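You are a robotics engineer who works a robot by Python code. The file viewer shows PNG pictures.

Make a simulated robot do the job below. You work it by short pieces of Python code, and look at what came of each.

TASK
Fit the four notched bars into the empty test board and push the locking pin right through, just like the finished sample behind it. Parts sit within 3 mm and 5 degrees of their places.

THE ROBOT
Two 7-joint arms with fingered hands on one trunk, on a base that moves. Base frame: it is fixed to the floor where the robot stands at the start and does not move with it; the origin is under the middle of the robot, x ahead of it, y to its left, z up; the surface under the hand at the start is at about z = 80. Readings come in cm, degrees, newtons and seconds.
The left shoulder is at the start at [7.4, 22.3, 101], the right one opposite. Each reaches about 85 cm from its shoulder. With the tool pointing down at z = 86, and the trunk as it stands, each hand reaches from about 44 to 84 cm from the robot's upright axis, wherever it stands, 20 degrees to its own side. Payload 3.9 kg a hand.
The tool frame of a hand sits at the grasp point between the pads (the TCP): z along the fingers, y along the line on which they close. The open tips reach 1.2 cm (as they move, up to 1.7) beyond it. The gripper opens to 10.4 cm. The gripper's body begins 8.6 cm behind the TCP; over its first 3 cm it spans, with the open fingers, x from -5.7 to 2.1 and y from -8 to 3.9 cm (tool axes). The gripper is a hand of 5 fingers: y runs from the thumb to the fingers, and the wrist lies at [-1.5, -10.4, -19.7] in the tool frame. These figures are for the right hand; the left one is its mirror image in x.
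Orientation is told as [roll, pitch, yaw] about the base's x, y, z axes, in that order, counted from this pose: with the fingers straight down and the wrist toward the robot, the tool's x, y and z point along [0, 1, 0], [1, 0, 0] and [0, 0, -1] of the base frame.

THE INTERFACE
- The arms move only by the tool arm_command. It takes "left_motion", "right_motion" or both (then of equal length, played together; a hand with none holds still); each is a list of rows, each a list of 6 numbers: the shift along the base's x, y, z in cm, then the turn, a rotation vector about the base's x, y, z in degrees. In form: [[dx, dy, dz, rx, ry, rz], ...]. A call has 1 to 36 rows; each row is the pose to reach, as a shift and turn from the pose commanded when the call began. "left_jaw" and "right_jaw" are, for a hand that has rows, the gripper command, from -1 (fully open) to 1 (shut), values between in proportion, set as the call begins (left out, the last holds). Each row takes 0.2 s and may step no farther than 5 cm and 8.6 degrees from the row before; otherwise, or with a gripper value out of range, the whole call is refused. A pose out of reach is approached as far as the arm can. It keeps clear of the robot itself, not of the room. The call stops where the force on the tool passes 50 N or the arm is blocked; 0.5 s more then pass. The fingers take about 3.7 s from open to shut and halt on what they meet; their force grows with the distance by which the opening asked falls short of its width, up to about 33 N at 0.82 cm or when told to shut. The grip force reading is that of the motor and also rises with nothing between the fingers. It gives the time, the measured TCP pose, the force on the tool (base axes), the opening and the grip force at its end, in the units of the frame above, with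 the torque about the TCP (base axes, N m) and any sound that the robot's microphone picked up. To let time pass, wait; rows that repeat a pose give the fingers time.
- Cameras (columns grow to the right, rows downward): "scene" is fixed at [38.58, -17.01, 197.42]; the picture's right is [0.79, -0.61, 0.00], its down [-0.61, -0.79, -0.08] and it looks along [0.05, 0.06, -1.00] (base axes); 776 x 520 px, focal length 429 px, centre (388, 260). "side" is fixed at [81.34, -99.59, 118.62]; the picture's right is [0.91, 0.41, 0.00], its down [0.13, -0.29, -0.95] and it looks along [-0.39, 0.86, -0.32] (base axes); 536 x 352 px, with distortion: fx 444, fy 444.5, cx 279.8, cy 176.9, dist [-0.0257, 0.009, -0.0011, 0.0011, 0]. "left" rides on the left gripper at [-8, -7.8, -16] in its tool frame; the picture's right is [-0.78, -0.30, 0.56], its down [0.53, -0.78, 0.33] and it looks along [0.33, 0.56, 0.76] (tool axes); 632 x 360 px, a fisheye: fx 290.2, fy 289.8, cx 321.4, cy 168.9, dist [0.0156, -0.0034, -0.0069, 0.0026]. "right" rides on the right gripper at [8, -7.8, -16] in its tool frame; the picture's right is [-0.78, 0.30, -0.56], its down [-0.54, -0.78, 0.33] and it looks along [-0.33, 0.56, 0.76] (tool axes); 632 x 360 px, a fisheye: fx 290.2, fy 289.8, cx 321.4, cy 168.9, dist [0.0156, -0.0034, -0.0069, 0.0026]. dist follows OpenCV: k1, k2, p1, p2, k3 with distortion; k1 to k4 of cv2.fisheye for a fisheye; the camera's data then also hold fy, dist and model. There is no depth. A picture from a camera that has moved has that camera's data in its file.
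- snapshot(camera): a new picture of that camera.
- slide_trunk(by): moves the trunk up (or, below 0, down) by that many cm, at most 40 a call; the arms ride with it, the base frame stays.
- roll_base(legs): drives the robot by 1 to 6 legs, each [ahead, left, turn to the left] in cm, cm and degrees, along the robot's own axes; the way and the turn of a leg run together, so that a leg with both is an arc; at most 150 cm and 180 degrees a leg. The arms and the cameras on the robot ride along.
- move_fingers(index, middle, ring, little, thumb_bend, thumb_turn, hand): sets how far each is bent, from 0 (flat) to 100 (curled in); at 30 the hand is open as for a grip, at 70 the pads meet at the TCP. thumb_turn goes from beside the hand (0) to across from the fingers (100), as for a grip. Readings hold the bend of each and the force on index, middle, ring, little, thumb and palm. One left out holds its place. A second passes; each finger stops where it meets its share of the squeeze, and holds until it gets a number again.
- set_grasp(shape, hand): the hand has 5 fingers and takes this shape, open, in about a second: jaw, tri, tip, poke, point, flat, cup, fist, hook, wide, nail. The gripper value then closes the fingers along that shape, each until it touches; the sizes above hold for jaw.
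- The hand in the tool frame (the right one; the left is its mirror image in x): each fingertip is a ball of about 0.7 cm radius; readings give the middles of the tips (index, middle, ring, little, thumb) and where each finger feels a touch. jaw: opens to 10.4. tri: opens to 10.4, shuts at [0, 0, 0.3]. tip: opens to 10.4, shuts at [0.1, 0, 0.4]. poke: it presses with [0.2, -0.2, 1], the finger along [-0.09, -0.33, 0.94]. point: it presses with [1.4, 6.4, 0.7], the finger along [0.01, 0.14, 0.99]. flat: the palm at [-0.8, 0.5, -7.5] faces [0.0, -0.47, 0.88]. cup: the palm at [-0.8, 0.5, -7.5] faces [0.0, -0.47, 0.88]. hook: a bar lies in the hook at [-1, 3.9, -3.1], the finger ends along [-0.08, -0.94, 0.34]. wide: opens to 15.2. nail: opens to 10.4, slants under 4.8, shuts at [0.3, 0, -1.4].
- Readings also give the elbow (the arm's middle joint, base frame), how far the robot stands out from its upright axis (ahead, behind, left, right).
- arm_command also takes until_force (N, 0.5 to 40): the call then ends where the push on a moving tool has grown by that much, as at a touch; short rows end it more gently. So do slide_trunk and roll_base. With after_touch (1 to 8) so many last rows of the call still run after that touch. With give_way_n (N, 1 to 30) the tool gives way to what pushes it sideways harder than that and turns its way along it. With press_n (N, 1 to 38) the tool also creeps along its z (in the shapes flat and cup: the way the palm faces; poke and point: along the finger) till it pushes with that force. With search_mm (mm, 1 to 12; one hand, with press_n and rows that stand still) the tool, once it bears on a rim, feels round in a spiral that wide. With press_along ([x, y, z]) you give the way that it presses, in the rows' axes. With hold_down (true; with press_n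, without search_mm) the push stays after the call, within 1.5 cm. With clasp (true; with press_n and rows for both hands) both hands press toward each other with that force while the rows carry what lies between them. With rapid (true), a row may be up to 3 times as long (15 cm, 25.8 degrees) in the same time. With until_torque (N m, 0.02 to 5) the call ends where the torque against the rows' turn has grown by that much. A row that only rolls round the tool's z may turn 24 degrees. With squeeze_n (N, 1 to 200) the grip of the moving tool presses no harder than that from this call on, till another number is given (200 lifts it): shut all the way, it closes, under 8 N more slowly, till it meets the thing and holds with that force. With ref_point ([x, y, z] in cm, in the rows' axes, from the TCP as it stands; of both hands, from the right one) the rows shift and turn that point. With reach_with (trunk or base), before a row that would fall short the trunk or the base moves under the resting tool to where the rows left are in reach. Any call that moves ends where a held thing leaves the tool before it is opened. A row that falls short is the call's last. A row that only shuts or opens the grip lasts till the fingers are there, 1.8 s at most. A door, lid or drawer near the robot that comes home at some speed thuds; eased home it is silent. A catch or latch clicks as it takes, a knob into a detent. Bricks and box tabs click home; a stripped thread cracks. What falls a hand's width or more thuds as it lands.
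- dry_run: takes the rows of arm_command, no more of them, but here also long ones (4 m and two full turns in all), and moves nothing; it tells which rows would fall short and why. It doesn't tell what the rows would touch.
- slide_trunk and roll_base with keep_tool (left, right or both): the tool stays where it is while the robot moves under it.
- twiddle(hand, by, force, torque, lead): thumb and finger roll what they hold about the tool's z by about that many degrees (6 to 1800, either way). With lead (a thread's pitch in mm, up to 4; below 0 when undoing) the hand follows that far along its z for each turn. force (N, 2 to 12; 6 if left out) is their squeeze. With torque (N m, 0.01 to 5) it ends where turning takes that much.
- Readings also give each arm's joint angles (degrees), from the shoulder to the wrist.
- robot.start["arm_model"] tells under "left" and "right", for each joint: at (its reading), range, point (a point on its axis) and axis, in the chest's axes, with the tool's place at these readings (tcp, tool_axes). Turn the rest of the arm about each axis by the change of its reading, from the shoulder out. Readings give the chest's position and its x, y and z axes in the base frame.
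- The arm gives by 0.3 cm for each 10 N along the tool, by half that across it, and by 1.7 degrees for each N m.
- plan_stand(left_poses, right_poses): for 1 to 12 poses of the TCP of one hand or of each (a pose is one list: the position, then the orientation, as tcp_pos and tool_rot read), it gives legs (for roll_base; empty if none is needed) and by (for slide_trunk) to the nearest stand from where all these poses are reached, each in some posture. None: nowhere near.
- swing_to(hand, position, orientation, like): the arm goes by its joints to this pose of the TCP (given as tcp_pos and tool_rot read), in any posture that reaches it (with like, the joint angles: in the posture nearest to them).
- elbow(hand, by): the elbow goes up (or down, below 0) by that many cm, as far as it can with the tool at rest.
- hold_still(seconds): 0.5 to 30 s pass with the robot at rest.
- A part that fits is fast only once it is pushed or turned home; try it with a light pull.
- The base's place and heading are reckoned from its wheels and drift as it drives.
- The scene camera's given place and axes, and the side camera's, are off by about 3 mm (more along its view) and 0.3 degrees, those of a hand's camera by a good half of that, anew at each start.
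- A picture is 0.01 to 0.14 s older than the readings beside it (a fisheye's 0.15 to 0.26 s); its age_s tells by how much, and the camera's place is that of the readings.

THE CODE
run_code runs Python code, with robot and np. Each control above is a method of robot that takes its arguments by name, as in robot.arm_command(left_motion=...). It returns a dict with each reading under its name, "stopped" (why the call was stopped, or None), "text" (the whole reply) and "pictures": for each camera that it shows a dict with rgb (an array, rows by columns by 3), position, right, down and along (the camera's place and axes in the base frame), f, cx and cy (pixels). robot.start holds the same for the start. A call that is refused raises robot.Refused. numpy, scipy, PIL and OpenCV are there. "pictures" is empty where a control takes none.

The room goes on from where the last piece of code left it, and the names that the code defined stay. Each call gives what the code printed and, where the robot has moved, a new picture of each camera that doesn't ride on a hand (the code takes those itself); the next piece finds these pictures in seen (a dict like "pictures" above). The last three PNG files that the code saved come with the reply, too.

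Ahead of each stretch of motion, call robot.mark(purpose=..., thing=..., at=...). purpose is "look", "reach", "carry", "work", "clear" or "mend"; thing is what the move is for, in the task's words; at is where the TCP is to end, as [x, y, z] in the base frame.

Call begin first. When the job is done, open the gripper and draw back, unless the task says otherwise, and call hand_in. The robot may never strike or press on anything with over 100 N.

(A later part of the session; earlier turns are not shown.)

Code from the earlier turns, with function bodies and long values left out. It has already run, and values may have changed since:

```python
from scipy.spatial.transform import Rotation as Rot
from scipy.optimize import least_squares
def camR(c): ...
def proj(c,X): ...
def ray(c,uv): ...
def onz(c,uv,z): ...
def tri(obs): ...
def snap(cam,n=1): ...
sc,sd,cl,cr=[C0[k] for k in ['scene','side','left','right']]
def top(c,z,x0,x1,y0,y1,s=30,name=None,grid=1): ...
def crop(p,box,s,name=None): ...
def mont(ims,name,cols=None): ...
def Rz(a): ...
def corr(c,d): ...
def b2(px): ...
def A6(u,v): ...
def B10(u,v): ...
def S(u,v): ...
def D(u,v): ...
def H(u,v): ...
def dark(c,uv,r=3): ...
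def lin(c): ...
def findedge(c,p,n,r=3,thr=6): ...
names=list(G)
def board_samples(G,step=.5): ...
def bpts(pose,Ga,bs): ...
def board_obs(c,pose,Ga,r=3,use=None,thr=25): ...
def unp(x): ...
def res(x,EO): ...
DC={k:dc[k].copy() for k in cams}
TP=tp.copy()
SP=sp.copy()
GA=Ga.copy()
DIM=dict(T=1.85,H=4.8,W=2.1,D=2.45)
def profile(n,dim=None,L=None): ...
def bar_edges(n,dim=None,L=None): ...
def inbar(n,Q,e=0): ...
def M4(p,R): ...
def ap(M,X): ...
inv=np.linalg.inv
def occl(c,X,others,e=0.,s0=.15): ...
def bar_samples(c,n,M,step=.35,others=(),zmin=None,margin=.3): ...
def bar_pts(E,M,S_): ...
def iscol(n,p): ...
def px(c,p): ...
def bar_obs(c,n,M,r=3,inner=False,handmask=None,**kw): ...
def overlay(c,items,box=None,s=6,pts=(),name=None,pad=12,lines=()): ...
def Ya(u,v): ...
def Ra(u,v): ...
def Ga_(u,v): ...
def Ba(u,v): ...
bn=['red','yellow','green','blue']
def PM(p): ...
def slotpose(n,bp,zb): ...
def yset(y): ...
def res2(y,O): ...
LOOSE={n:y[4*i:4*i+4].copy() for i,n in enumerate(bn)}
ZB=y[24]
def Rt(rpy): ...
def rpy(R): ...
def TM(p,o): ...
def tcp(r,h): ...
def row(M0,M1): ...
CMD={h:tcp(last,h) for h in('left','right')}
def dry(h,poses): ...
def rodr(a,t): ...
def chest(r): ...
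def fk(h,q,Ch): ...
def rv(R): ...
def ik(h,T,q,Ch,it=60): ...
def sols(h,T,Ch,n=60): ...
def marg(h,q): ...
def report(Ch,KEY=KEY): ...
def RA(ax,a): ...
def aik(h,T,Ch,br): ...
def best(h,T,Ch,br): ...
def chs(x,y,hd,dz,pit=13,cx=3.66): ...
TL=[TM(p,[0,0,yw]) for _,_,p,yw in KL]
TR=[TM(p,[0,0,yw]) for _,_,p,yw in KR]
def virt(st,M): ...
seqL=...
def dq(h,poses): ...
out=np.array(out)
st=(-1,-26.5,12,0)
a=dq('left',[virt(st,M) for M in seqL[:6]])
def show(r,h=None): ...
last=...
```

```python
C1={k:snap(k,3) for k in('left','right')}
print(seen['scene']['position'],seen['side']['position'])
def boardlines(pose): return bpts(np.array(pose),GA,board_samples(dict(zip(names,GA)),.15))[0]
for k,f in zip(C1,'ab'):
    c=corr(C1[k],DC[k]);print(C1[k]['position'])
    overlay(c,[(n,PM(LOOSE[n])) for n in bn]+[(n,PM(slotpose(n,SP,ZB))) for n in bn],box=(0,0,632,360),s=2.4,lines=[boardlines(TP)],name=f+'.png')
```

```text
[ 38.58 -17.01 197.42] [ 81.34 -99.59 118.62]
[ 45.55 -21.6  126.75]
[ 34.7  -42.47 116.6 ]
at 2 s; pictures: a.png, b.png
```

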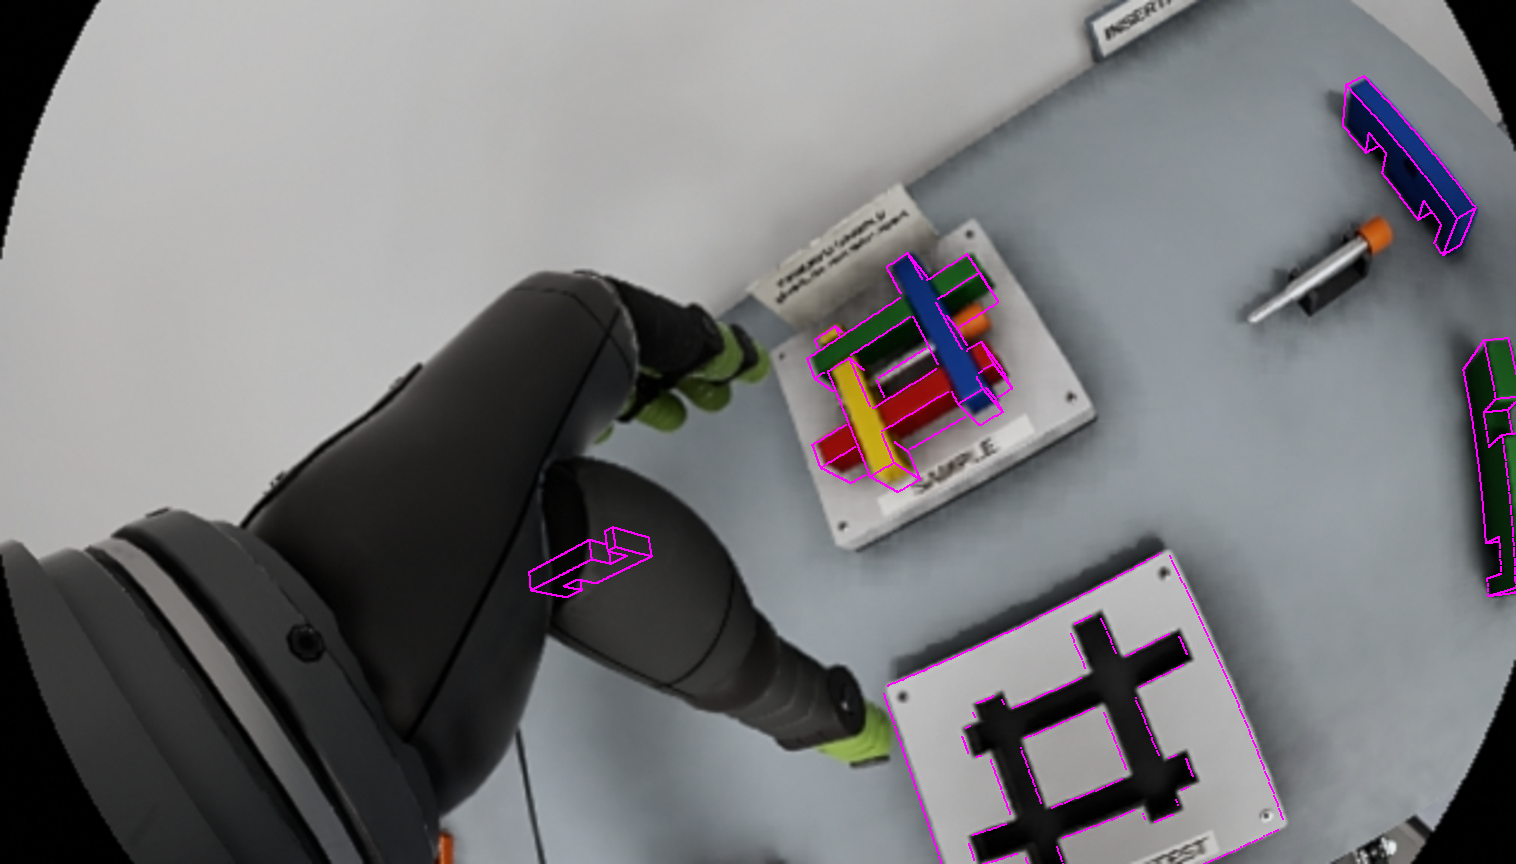

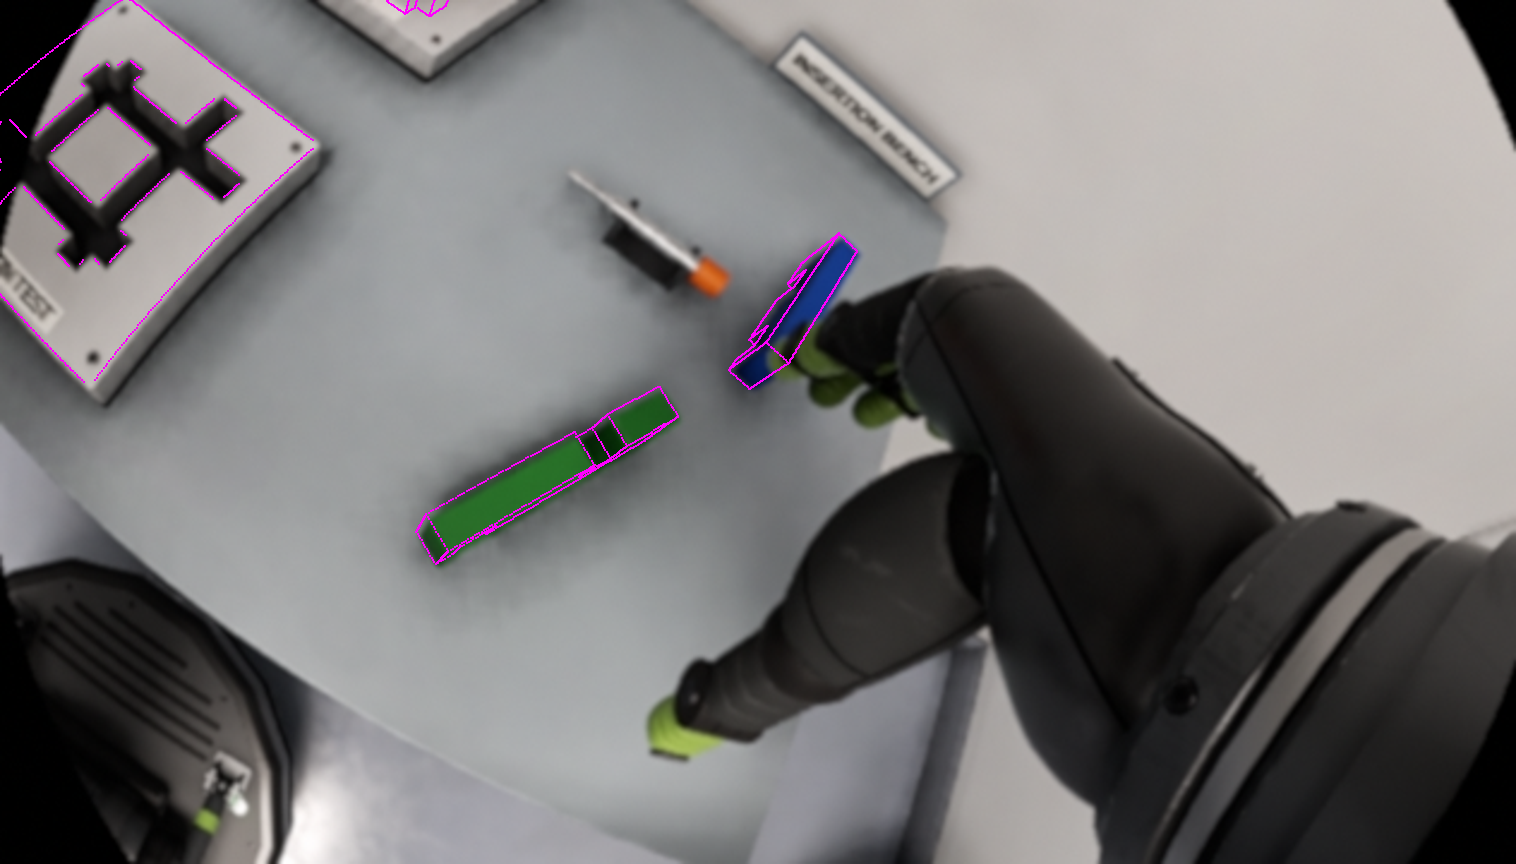

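```python
from scipy.ndimage import gaussian_filter1d
def path(M0,ways,v=4.0,w=7.5,blend=2.0,ramp=2.0):
    Ms=[M0]+list(ways);P_=[M0[:3,3]];Q=[np.zeros(3)]
    for A,B in zip(Ms,Ms[1:]):
        d=B[:3,3]-A[:3,3];r=Rot.from_matrix(B[:3,:3]@A[:3,:3].T).as_rotvec()
        n=max(1,int(round(max(np.linalg.norm(d),np.degrees(np.linalg.norm(r))*v/w)/.02)))
        t=np.arange(1,n+1)[:,None]/n
        P_+=list(A[:3,3]+t*d);Q+=list((Rot.from_rotvec(t*r)*Rot.from_matrix(A[:3,:3]@M0[:3,:3].T)).as_rotvec(degrees=True))
    X=np.c_[np.array(P_)-M0[:3,3],np.array(Q)]
    if len(ways)>1 and blend>0:
        k=min(len(X)-1,int(blend/.02));Xp=np.r_[2*X[0]-X[k:0:-1],X,2*X[-1]-X[-2:-k-2:-1]]
        ker=np.ones(2*k+1)/(2*k+1);X=np.stack([np.convolve(Xp[:,j],ker,'valid') for j in range(6)],1)
    Ln=(len(X)-1)*.02
    for n in range(1,200):
        i=np.arange(n);s=np.minimum(1,np.minimum(i+.7,n-i-.3)/ramp)
        if s.sum()*v>=Ln: break
    u=np.cumsum(s)/s.sum()*(len(X)-1)
    return [[float(np.interp(a,np.arange(len(X)),X[:,j])) for j in range(6)] for a in u]
def brief(r,h):
    print('t',r.get('clock'),'stopped:',r['stopped'],{k[len(h)+1:]:v for k,v in r.items() if k.startswith(h+'_') and k!=h+'_shape'},{k:v for k,v in r.items() if not k.startswith(('left_','right_')) and k not in('text','pictures','stopped','clock','stands out','chest axes','trunk travel left (down, up)','robot x, y, heading')})
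def cmd(h,rows,jaw=None,quiet=False,**kw):
    global last
    a={h+'_motion':[[float(v) for v in r] for r in rows]}
    if jaw is not None:a[h+'_jaw']=jaw
    last=robot.arm_command(**a,**kw)
    if not quiet: brief(last,h)
    return last
def go(h,ways,jaw=None,v=4.,w=7.5,blend=2.,check=True,**kw):
    rows=path(tcp(last,h),ways,v,w,blend)
    assert len(rows)<=36,len(rows)
    if check:
        t=robot.dry_run(**{h+'_motion':rows})['text']
        assert t.startswith('every'),t
    return cmd(h,rows,jaw,**kw)
def up(M,dz): M=M.copy();M[2,3]+=dz;return M
def at(M): return [round(float(v),1) for v in M[:3,3]]
robot.mark(purpose='reach',thing='red notched bar',at=[32.7,14.6,84.2])
last=robot.set_grasp(shape='tri',hand='left');brief(last,'left')
```

```text
t 3.3 stopped: None {'tcp_pos': [51.48, -12.17, 110.78], 'tool_rot': [0.1, 0.1, 12.0], 'wrist_force': [0.4, 0.6, 0.7], 'ft_torque': [0.01, -0.02, 0.0], 'grip_width': 10.21, 'grip_force': 0.1, 'bend': [31.0, 30.0, 93.0, 92.0, 30.0, 97.0], 'finger forces': [0.0, 0.0, 0.0, 0.1, 0.0, 0.0], 'fingertips': [[-0.94, 5.76, 0.31], [0.9, 5.87, 0.35], [2.5, -0.69, -5.18], [3.77, -0.86, -5.61], [0.05, -5.89, 0.19]], 'joint angles': [129.0, 15.9, -70.3, 81.9, -103.2, 104.7, -117.5], 'elbow': [27.83, 10.07, 115.67]} {'chest position': [2.51, -25.33, 101.92]}
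at 3 s; pictures: scene, side
```

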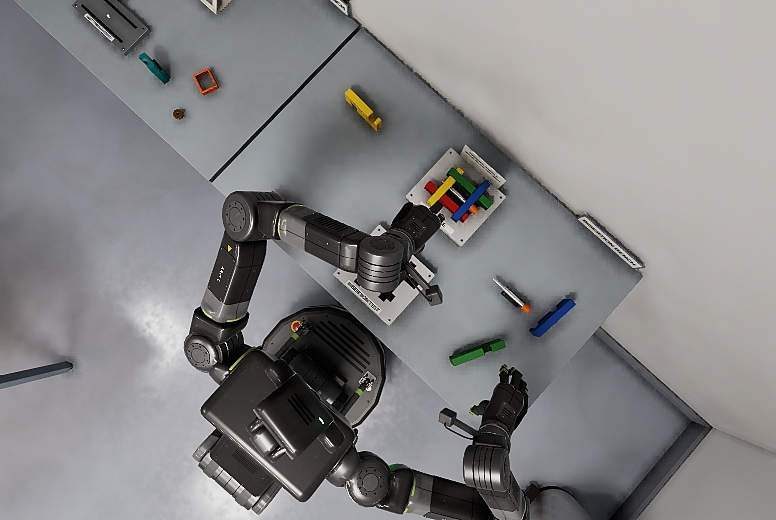

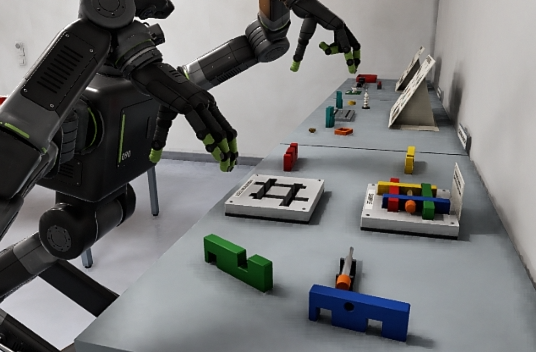

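```python
def grasp_pose(bp,a,dz,yawoff):
    M=PM(bp);return TM(ap(M,[a,0,DIM['H']+dz]),[0,0,bp[3]+yawoff])
Gr=grasp_pose(LOOSE['red'],-.4,-.7,-90)
robot.mark(purpose='reach',thing='red notched bar',at=at(Gr))
go('left',[up(Gr,4.5)],jaw=0.0)
print(last['pictures'].keys())
def hc(h,n=3): return corr(snap(h,n),DC[h])
c=hc('left');overlay(c,[('red',PM(LOOSE['red']))],box=(0,0,632,360),s=2.4,lines=[boardlines(TP)],name='a.png')
```

```text
t 6.7 stopped: None {'tcp_pos': [32.41, 15.53, 88.88], 'tool_rot': [0.1, -0.1, 14.1], 'wrist_force': [0.7, 0.5, 0.0], 'ft_torque': [0.01, 0.02, 0.01], 'grip_width': 5.13, 'grip_force': 0.1, 'bend': [50.0, 50.0, 95.0, 96.0, 50.0, 100.0], 'finger forces': [0.0, 0.0, 0.0, 0.0, 0.0, 0.0], 'fingertips': [[-0.97, 3.37, 0.42], [0.98, 3.28, 0.38], [2.53, -0.77, -5.48], [3.69, -0.83, -6.13], [0.07, -3.36, 0.33]], 'joint angles': [108.8, 89.7, -77.9, 135.6, -104.9, 78.1, -130.6], 'elbow': [-3.33, 29.93, 101.65]} {"left joints allow a turn about the tool's z of": [30.0, -310.0], 'chest position': [2.25, -25.18, 101.88]}
dict_keys([])
at 7 s; pictures: scene, side, a.png
```

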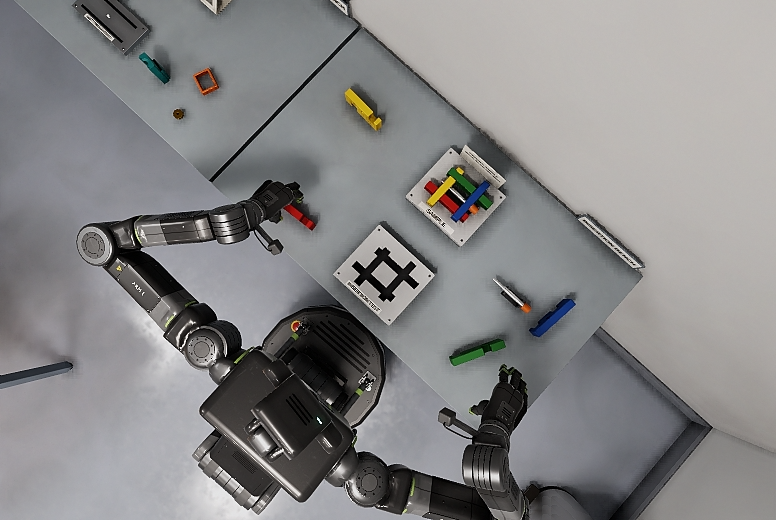

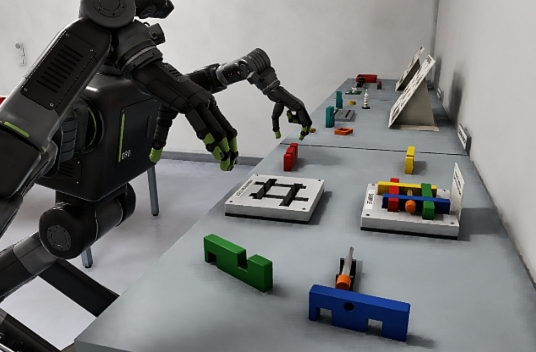

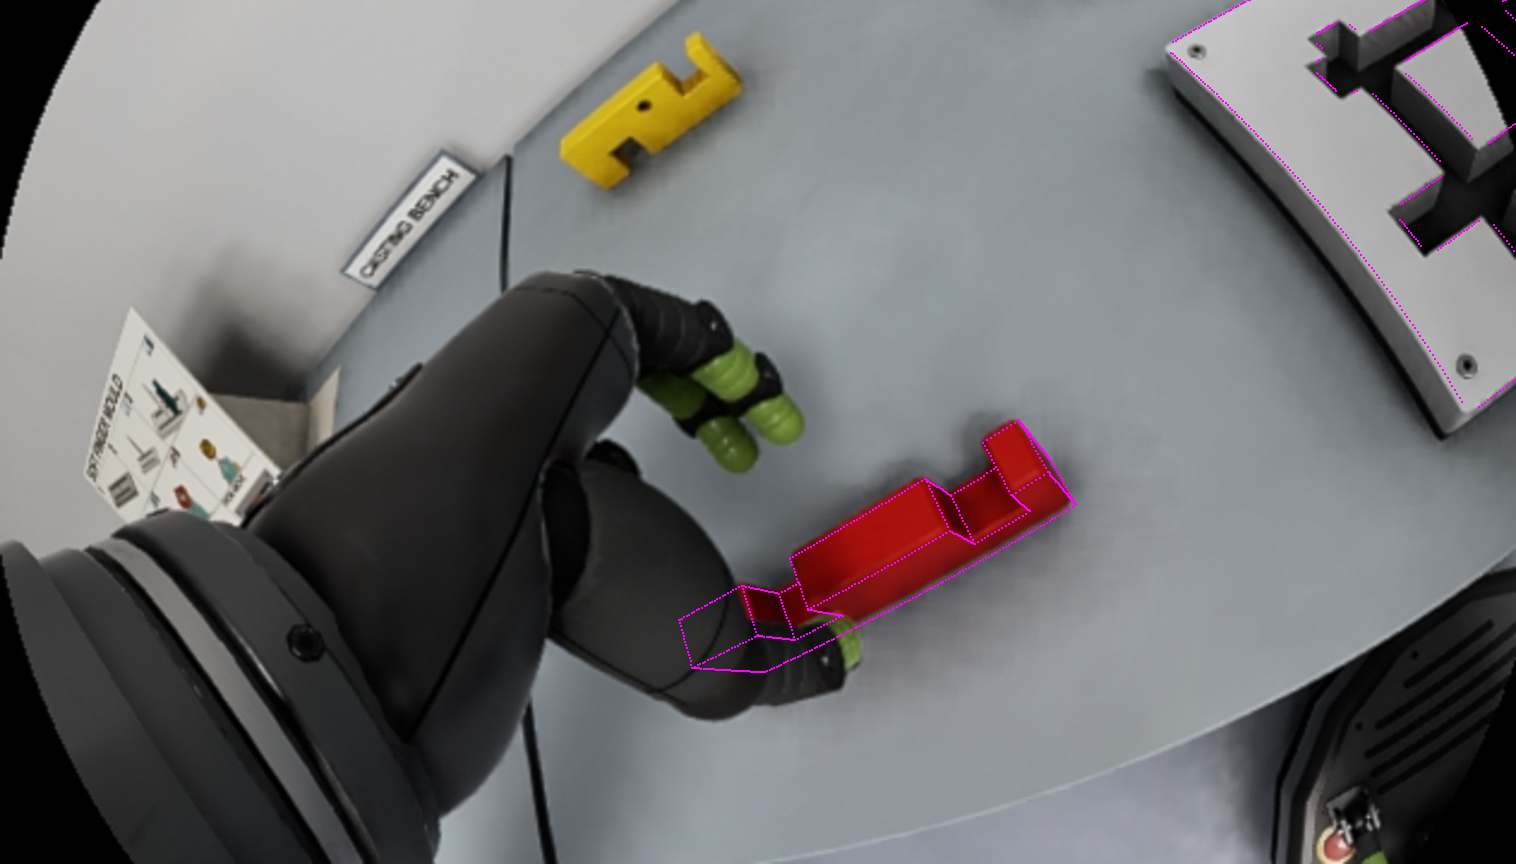

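```python
def dM(d,pivot=(0,0,0)):
    R=Rot.from_rotvec(np.radians(d[3:6])).as_matrix();pv=np.array(pivot,float);return M4(np.array(d[:3])+pv-R@pv,R)
def fitbar(cs,n,M,sg=(1,1,.1,.1,.1,3),pivot=(0,0,0),rs=(5,3,2),masks=None,wts=None,**kw):
    d=np.zeros(6);sg=np.array(sg,float)
    for r in rs:
        O=[bar_obs(c,n,M@dM(d,pivot),r=r if c.get('model')=='fisheye' else min(r,2.5),handmask=None if masks is None else masks[i],**kw) for i,c in enumerate(cs)];E=bar_edges(n)
        def f(d): return np.concatenate([d/sg]+[((proj(c,bar_pts(E,M@dM(d,pivot),S_)[0])-q)*nn).sum(1)/.7*(1 if wts is None else wts[i]) for i,(c,(S_,q,nn)) in enumerate(zip(cs,O)) if len(S_)])
        s=least_squares(f,d,loss='soft_l1');d=s.x
    print(n,'fit d',d,'n',[len(o[0]) for o in O],'rms px %.2f'%(np.sqrt(np.mean(s.fun[6:]**2))*.7),'sd',np.sqrt(np.diag(inv(s.jac.T@s.jac))))
    return M@dM(d,pivot),O
def yawof(M): return np.degrees(np.arctan2(M[1,0],M[0,0]))
CRED=c
Mr,O=fitbar([c],'red',PM(LOOSE['red']))
a=overlay(c,[('red',Mr)],s=1100,pts=O[0][1],name='a.png')
My,O=fitbar([c],'yellow',PM(LOOSE['yellow']))
a=overlay(c,[('yellow',My)],s=900,pts=O[0][1],name='b.png')
crop(c,(520,0,632,120),8,'c.png')
```

```text
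red fit d [ 0.06 -0.18 -0.02 -0.05 -0.01  0.  ] n [92] rms px 0.36 sd [0.01 0.02 0.06 0.11 0.1  0.16]
yellow fit d [ 0.    0.35 -0.11  0.    0.03 -0.38] n [118] rms px 0.29 sd [0.05 0.12 0.06 0.1  0.1  0.46]
at 7 s; pictures: a.png, b.png, c.png
```

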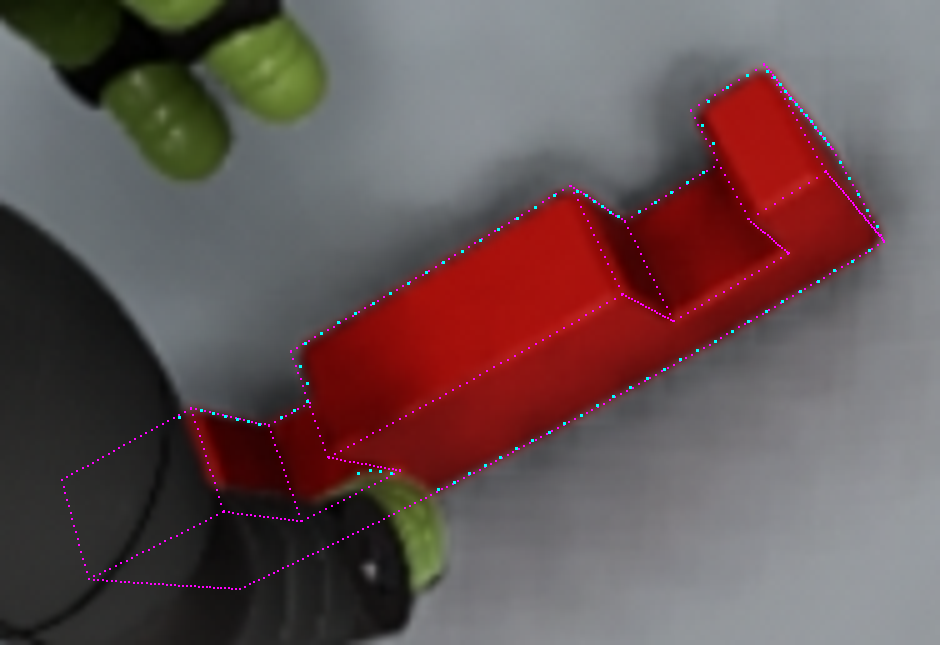

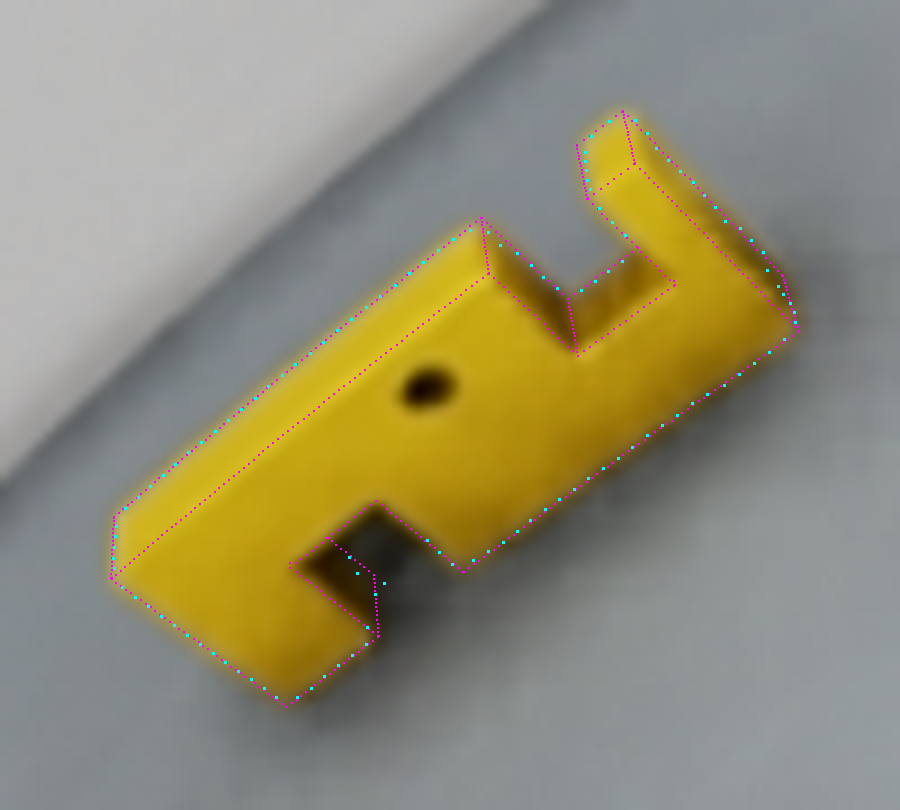

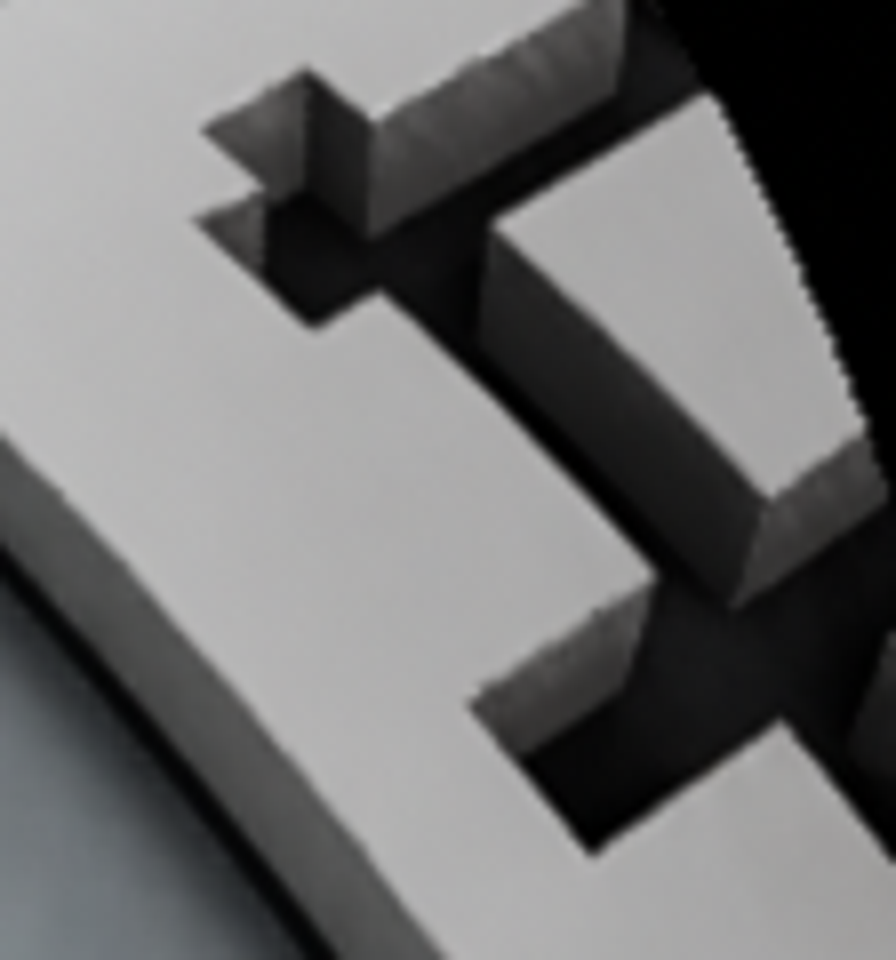

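```python
Gr=grasp_pose([*Mr[:3,3],yawof(Mr)],-.4,-.8,-90)
robot.mark(purpose='reach',thing='red notched bar',at=at(Gr))
go('left',[Gr],jaw=0.35,v=2.0)
cmd('left',[[0]*6]*3,jaw=1,squeeze_n=22)
c=hc('left');M1,O=fitbar([c],'red',Mr,sg=(.3,.5,.1,4,1,3))
a=overlay(c,[('red',M1)],s=1200,pts=O[0][1],name='a.png',pad=40)
print(inv(tcp(last,'left'))@M1)
```

```text
t 8.0 stopped: None {'tcp_pos': [32.65, 15.67, 84.3], 'tool_rot': [0.1, 0.0, 14.1], 'wrist_force': [-0.1, -0.2, 0.3], 'ft_torque': [0.01, 0.03, -0.02], 'grip_width': 3.29, 'grip_force': 0.1, 'bend': [59.0, 59.0, 95.0, 97.0, 58.0, 100.0], 'finger forces': [0.1, 0.1, 0.0, 0.0, 0.0, 0.0], 'fingertips': [[-0.77, 2.19, 0.25], [0.89, 2.25, 0.26], [2.51, -0.66, -5.66], [3.56, -0.91, -6.31], [-0.03, -1.99, 0.11]], 'joint angles': [102.3, 90.9, -82.4, 137.1, -113.5, 70.8, -127.7], 'elbow': [-3.86, 29.87, 101.19]} {"left joints allow a turn about the tool's z of": [30.0, -320.0], 'chest position': [2.25, -25.18, 101.88]}
t 10.0 stopped: None {'tcp_pos': [32.64, 15.72, 84.3], 'tool_rot': [0.1, -0.1, 14.1], 'wrist_force': [-0.7, -0.2, -0.2], 'mean force': [0.03, 0.24, 0.23], 'ft_torque': [-0.01, 0.01, 0.02], 'grip_width': 1.33, 'grip_force': 22.0, 'bend': [65.0, 65.0, 100.0, 100.0, 63.0, 100.0], 'finger forces': [10.6, 10.2, 0.1, 0.1, 20.6, 0.0], 'fingertips': [[-1.03, 1.27, 0.47], [0.82, 1.41, 0.43], [2.51, -0.71, -6.15], [3.58, -0.77, -6.73], [-0.02, -1.56, 0.22]], 'touch': [[-1.0, 0.78, 0.33], [0.81, 0.93, 0.42], None, None, [-0.03, -1.11, 0.33]], 'joint angles': [102.3, 91.0, -82.4, 137.1, -113.4, 70.8, -127.8], 'elbow': [-3.86, 29.87, 101.19]} {"left joints allow a turn about the tool's z of": [30.0, -320.0], 'chest position': [2.25, -25.18, 101.88]}
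red fit d [-0.04  0.25 -0.1   0.8  -0.31 -1.71] n [72] rms px 0.20 sd [0.02 0.04 0.1  0.41 0.35 0.25]
[[ 1.    0.03 -0.    0.21]
 [ 0.03 -1.    0.01 -0.29]
 [-0.   -0.01 -1.    4.02]
 [ 0.    0.    0.    1.  ]]
at 10 s; pictures: scene, side, a.png
```

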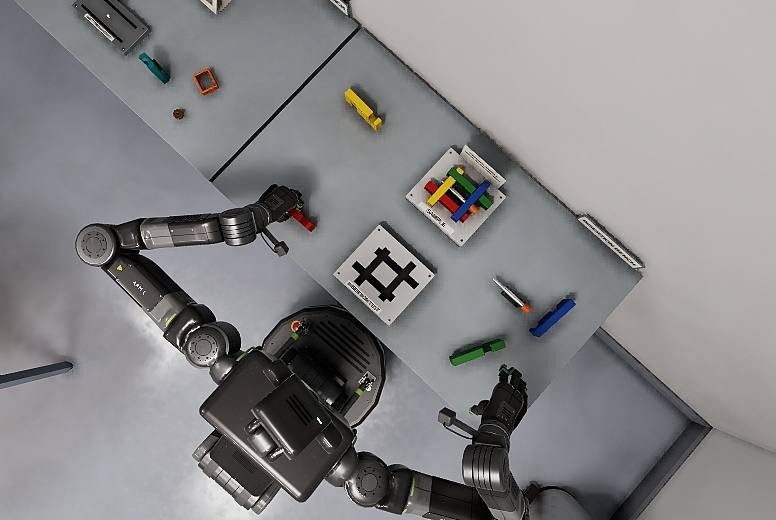

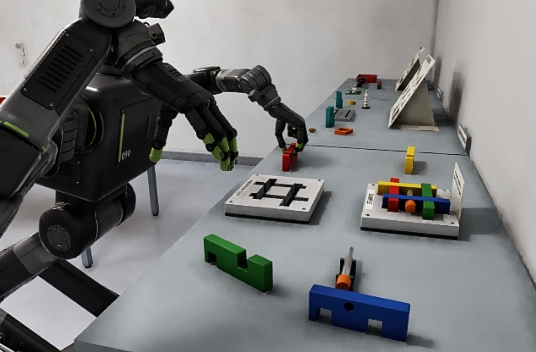

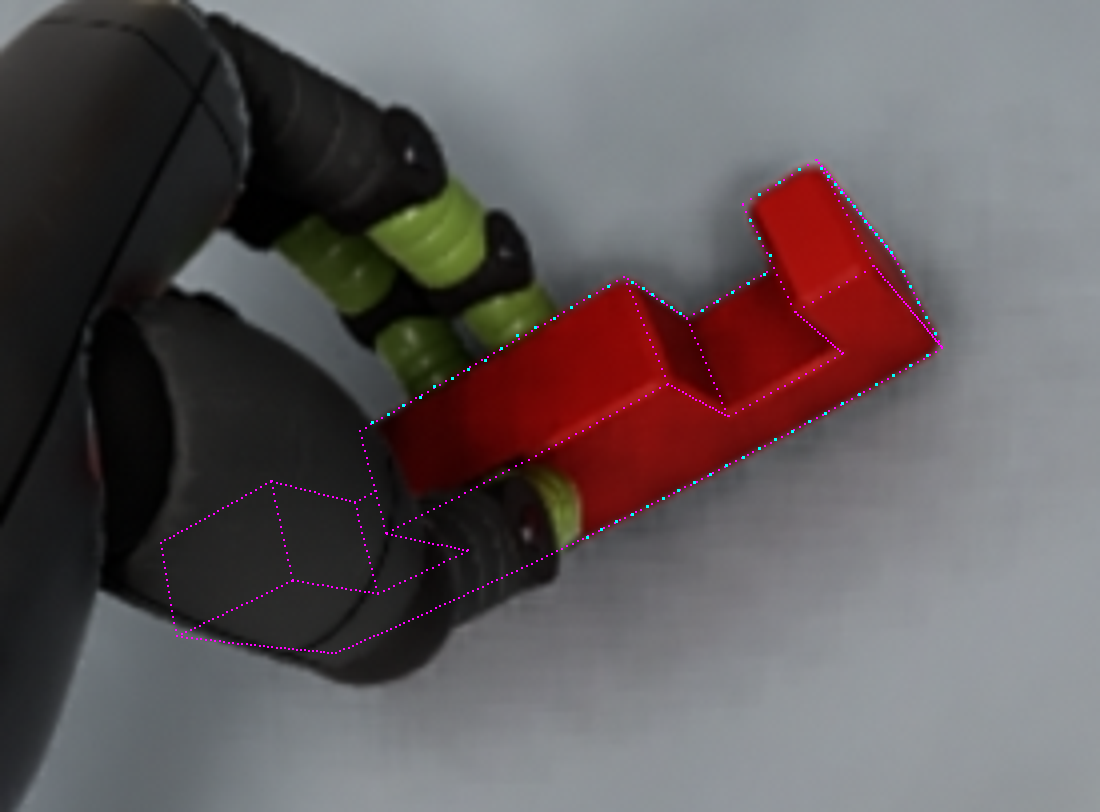

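```python
CRED2=c;TRED2=tcp(last,'left')
HB=inv(tcp(last,'left'))@M1; HB[:3,3]+=[0.0,0.05,-0.1]
Tg=PM(slotpose('red',TP,ZB))@inv(HB)
robot.mark(purpose='carry',thing='red notched bar',at=at(Tg))
go('left',[up(tcp(last,'left'),6),up(Tg,5.5),up(Tg,2.9)],v=3.5,blend=2)
def views(h,n=3): return {k:corr(snap(k,n if k==h else 2),DC[k]) for k in(h,'scene','side')}
V=views('left');Mh=tcp(last,'left')@HB
overlay(V['left'],[('red',Mh)],box=(200,0,632,360),s=3,lines=[boardlines(TP)],name='a.png')
mont([overlay(V[k],[('red',Mh)],s=800,lines=[boardlines(TP)],pad=3) for k in('scene','side')],'b.png')
```

```text
t 11.8 stopped: stopped in row 7 (left hand): the held thing left the tool; the commanded pose is now the measured one {'tcp_pos': [34.8, 4.38, 90.35], 'tool_rot': [-0.3, -0.4, 13.3], 'wrist_force': [0.4, -0.7, 0.0], 'ft_torque': [0.0, -0.01, -0.01], 'grip_width': 0.01, 'grip_force': 17.7, 'bend': [70.0, 71.0, 95.0, 96.0, 70.0, 100.0], 'finger forces': [0.0, 0.1, 0.0, 0.1, 0.0, 0.0], 'fingertips': [[-0.89, 0.4, 0.42], [1.01, 0.44, 0.36], [2.54, -0.71, -5.6], [3.59, -0.97, -6.18], [0.02, -0.5, 0.34]], 'joint angles': [112.4, 67.3, -76.9, 140.7, -106.8, 90.7, -106.6], 'elbow': [9.45, 28.86, 104.01]} {"left joints allow a turn about the tool's z of": [40.0, -300.0], 'chest position': [2.29, -25.19, 101.83], 'stopped in row 7 (left hand)': 'the held thing left the tool; the commanded pose is now the measured one'}
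at 12 s; pictures: scene, side, a.png, b.png
```

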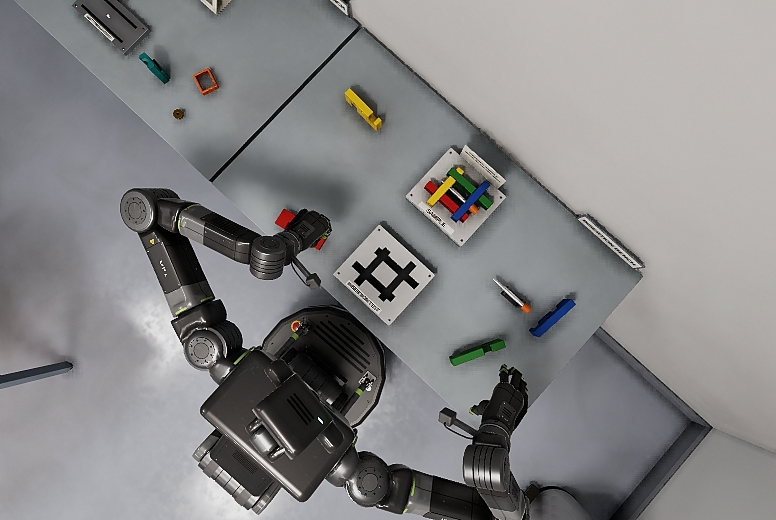

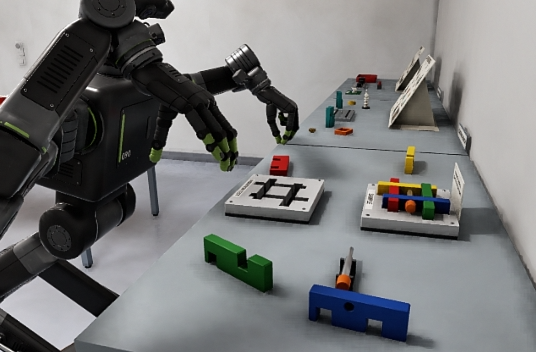

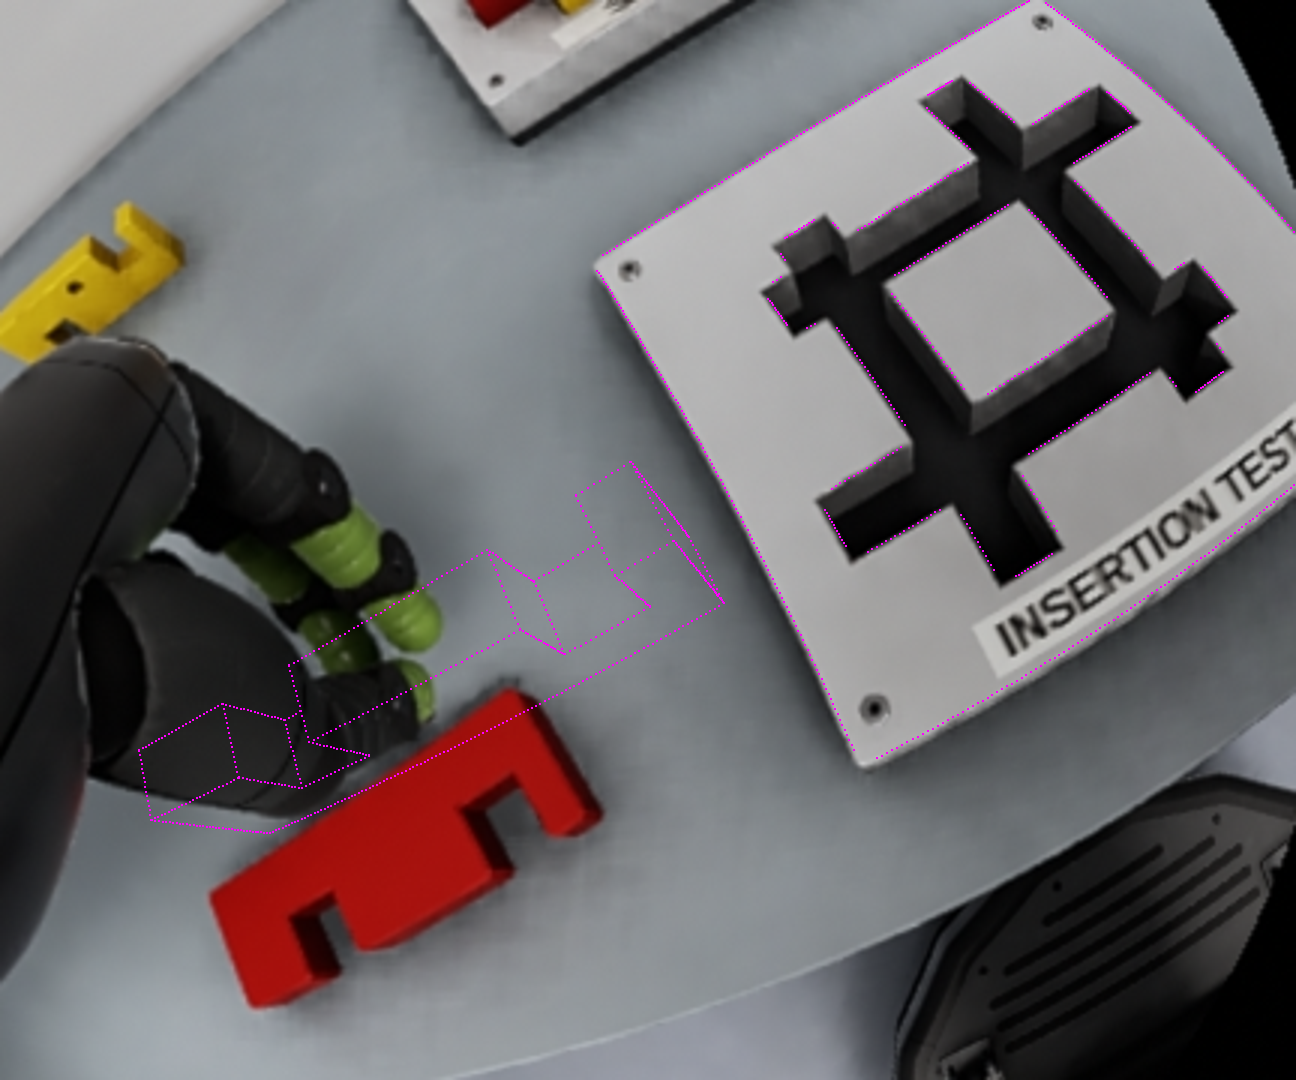

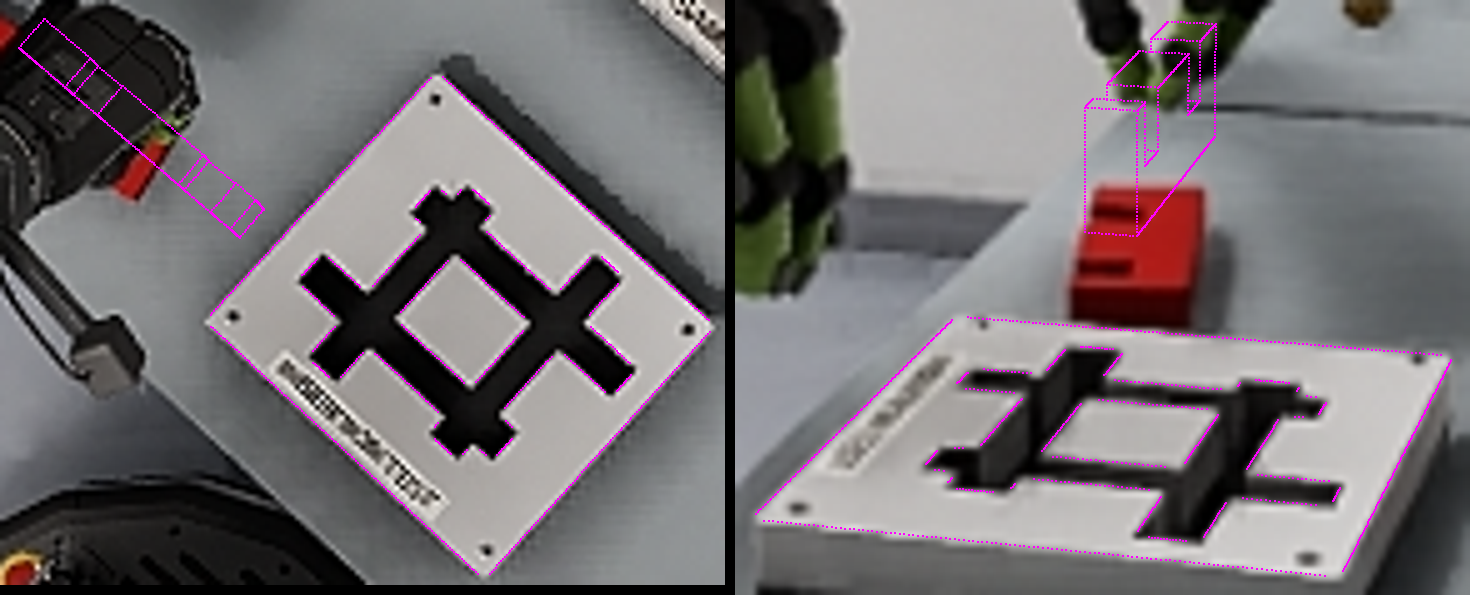

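```python
CLY=V['left'];c=CLY
for uv in[(512,688),(210,897),(253,1008),(603,820)]: print(onz(c,(200+uv[0]/3,uv[1]/3),82.33))
A_,B_=onz(c,(200+512/3,688/3),82.33),onz(c,(200+210/3,897/3),82.33)
ex=(B_-A_)/np.linalg.norm(B_-A_);ez=np.array([-ex[1],ex[0],0]);Ml=M4((A_+B_)/2-[0,0,.965],np.c_[ex,np.cross(ez,ex),ez])
Ml,O=fitbar([c,V['side'],V['scene']],'red',Ml,sg=(1,.1,1,.1,3,.1));print(Ml,yawof(Ml))
mont([overlay(k,[('red',Ml)],s=600,pts=o[1]) for k,o in zip([c,V['side'],V['scene']],O)],'a.png')
mont([crop(sd,(165,40,275,150),7),crop(V['side'],(135,70,245,180),7)],'b.png')
```

```text
[35.78  4.81 82.33]
[30.83 17.66 82.33]
[26.68 16.02 82.33]
[31.25  2.72 82.33]
red fit d [ 0.11  0.02 -0.12  0.01  0.42  0.59] n [139, 104, 63] rms px 0.44 sd [0.02 0.03 0.01 0.1  0.12 0.24]
[[-0.35  0.   -0.94 33.38]
 [ 0.94 -0.01 -0.35 11.37]
 [-0.01 -1.    0.   81.35]
 [ 0.    0.    0.    1.  ]] 110.62714137047902
at 12 s; pictures: a.png, b.png
```

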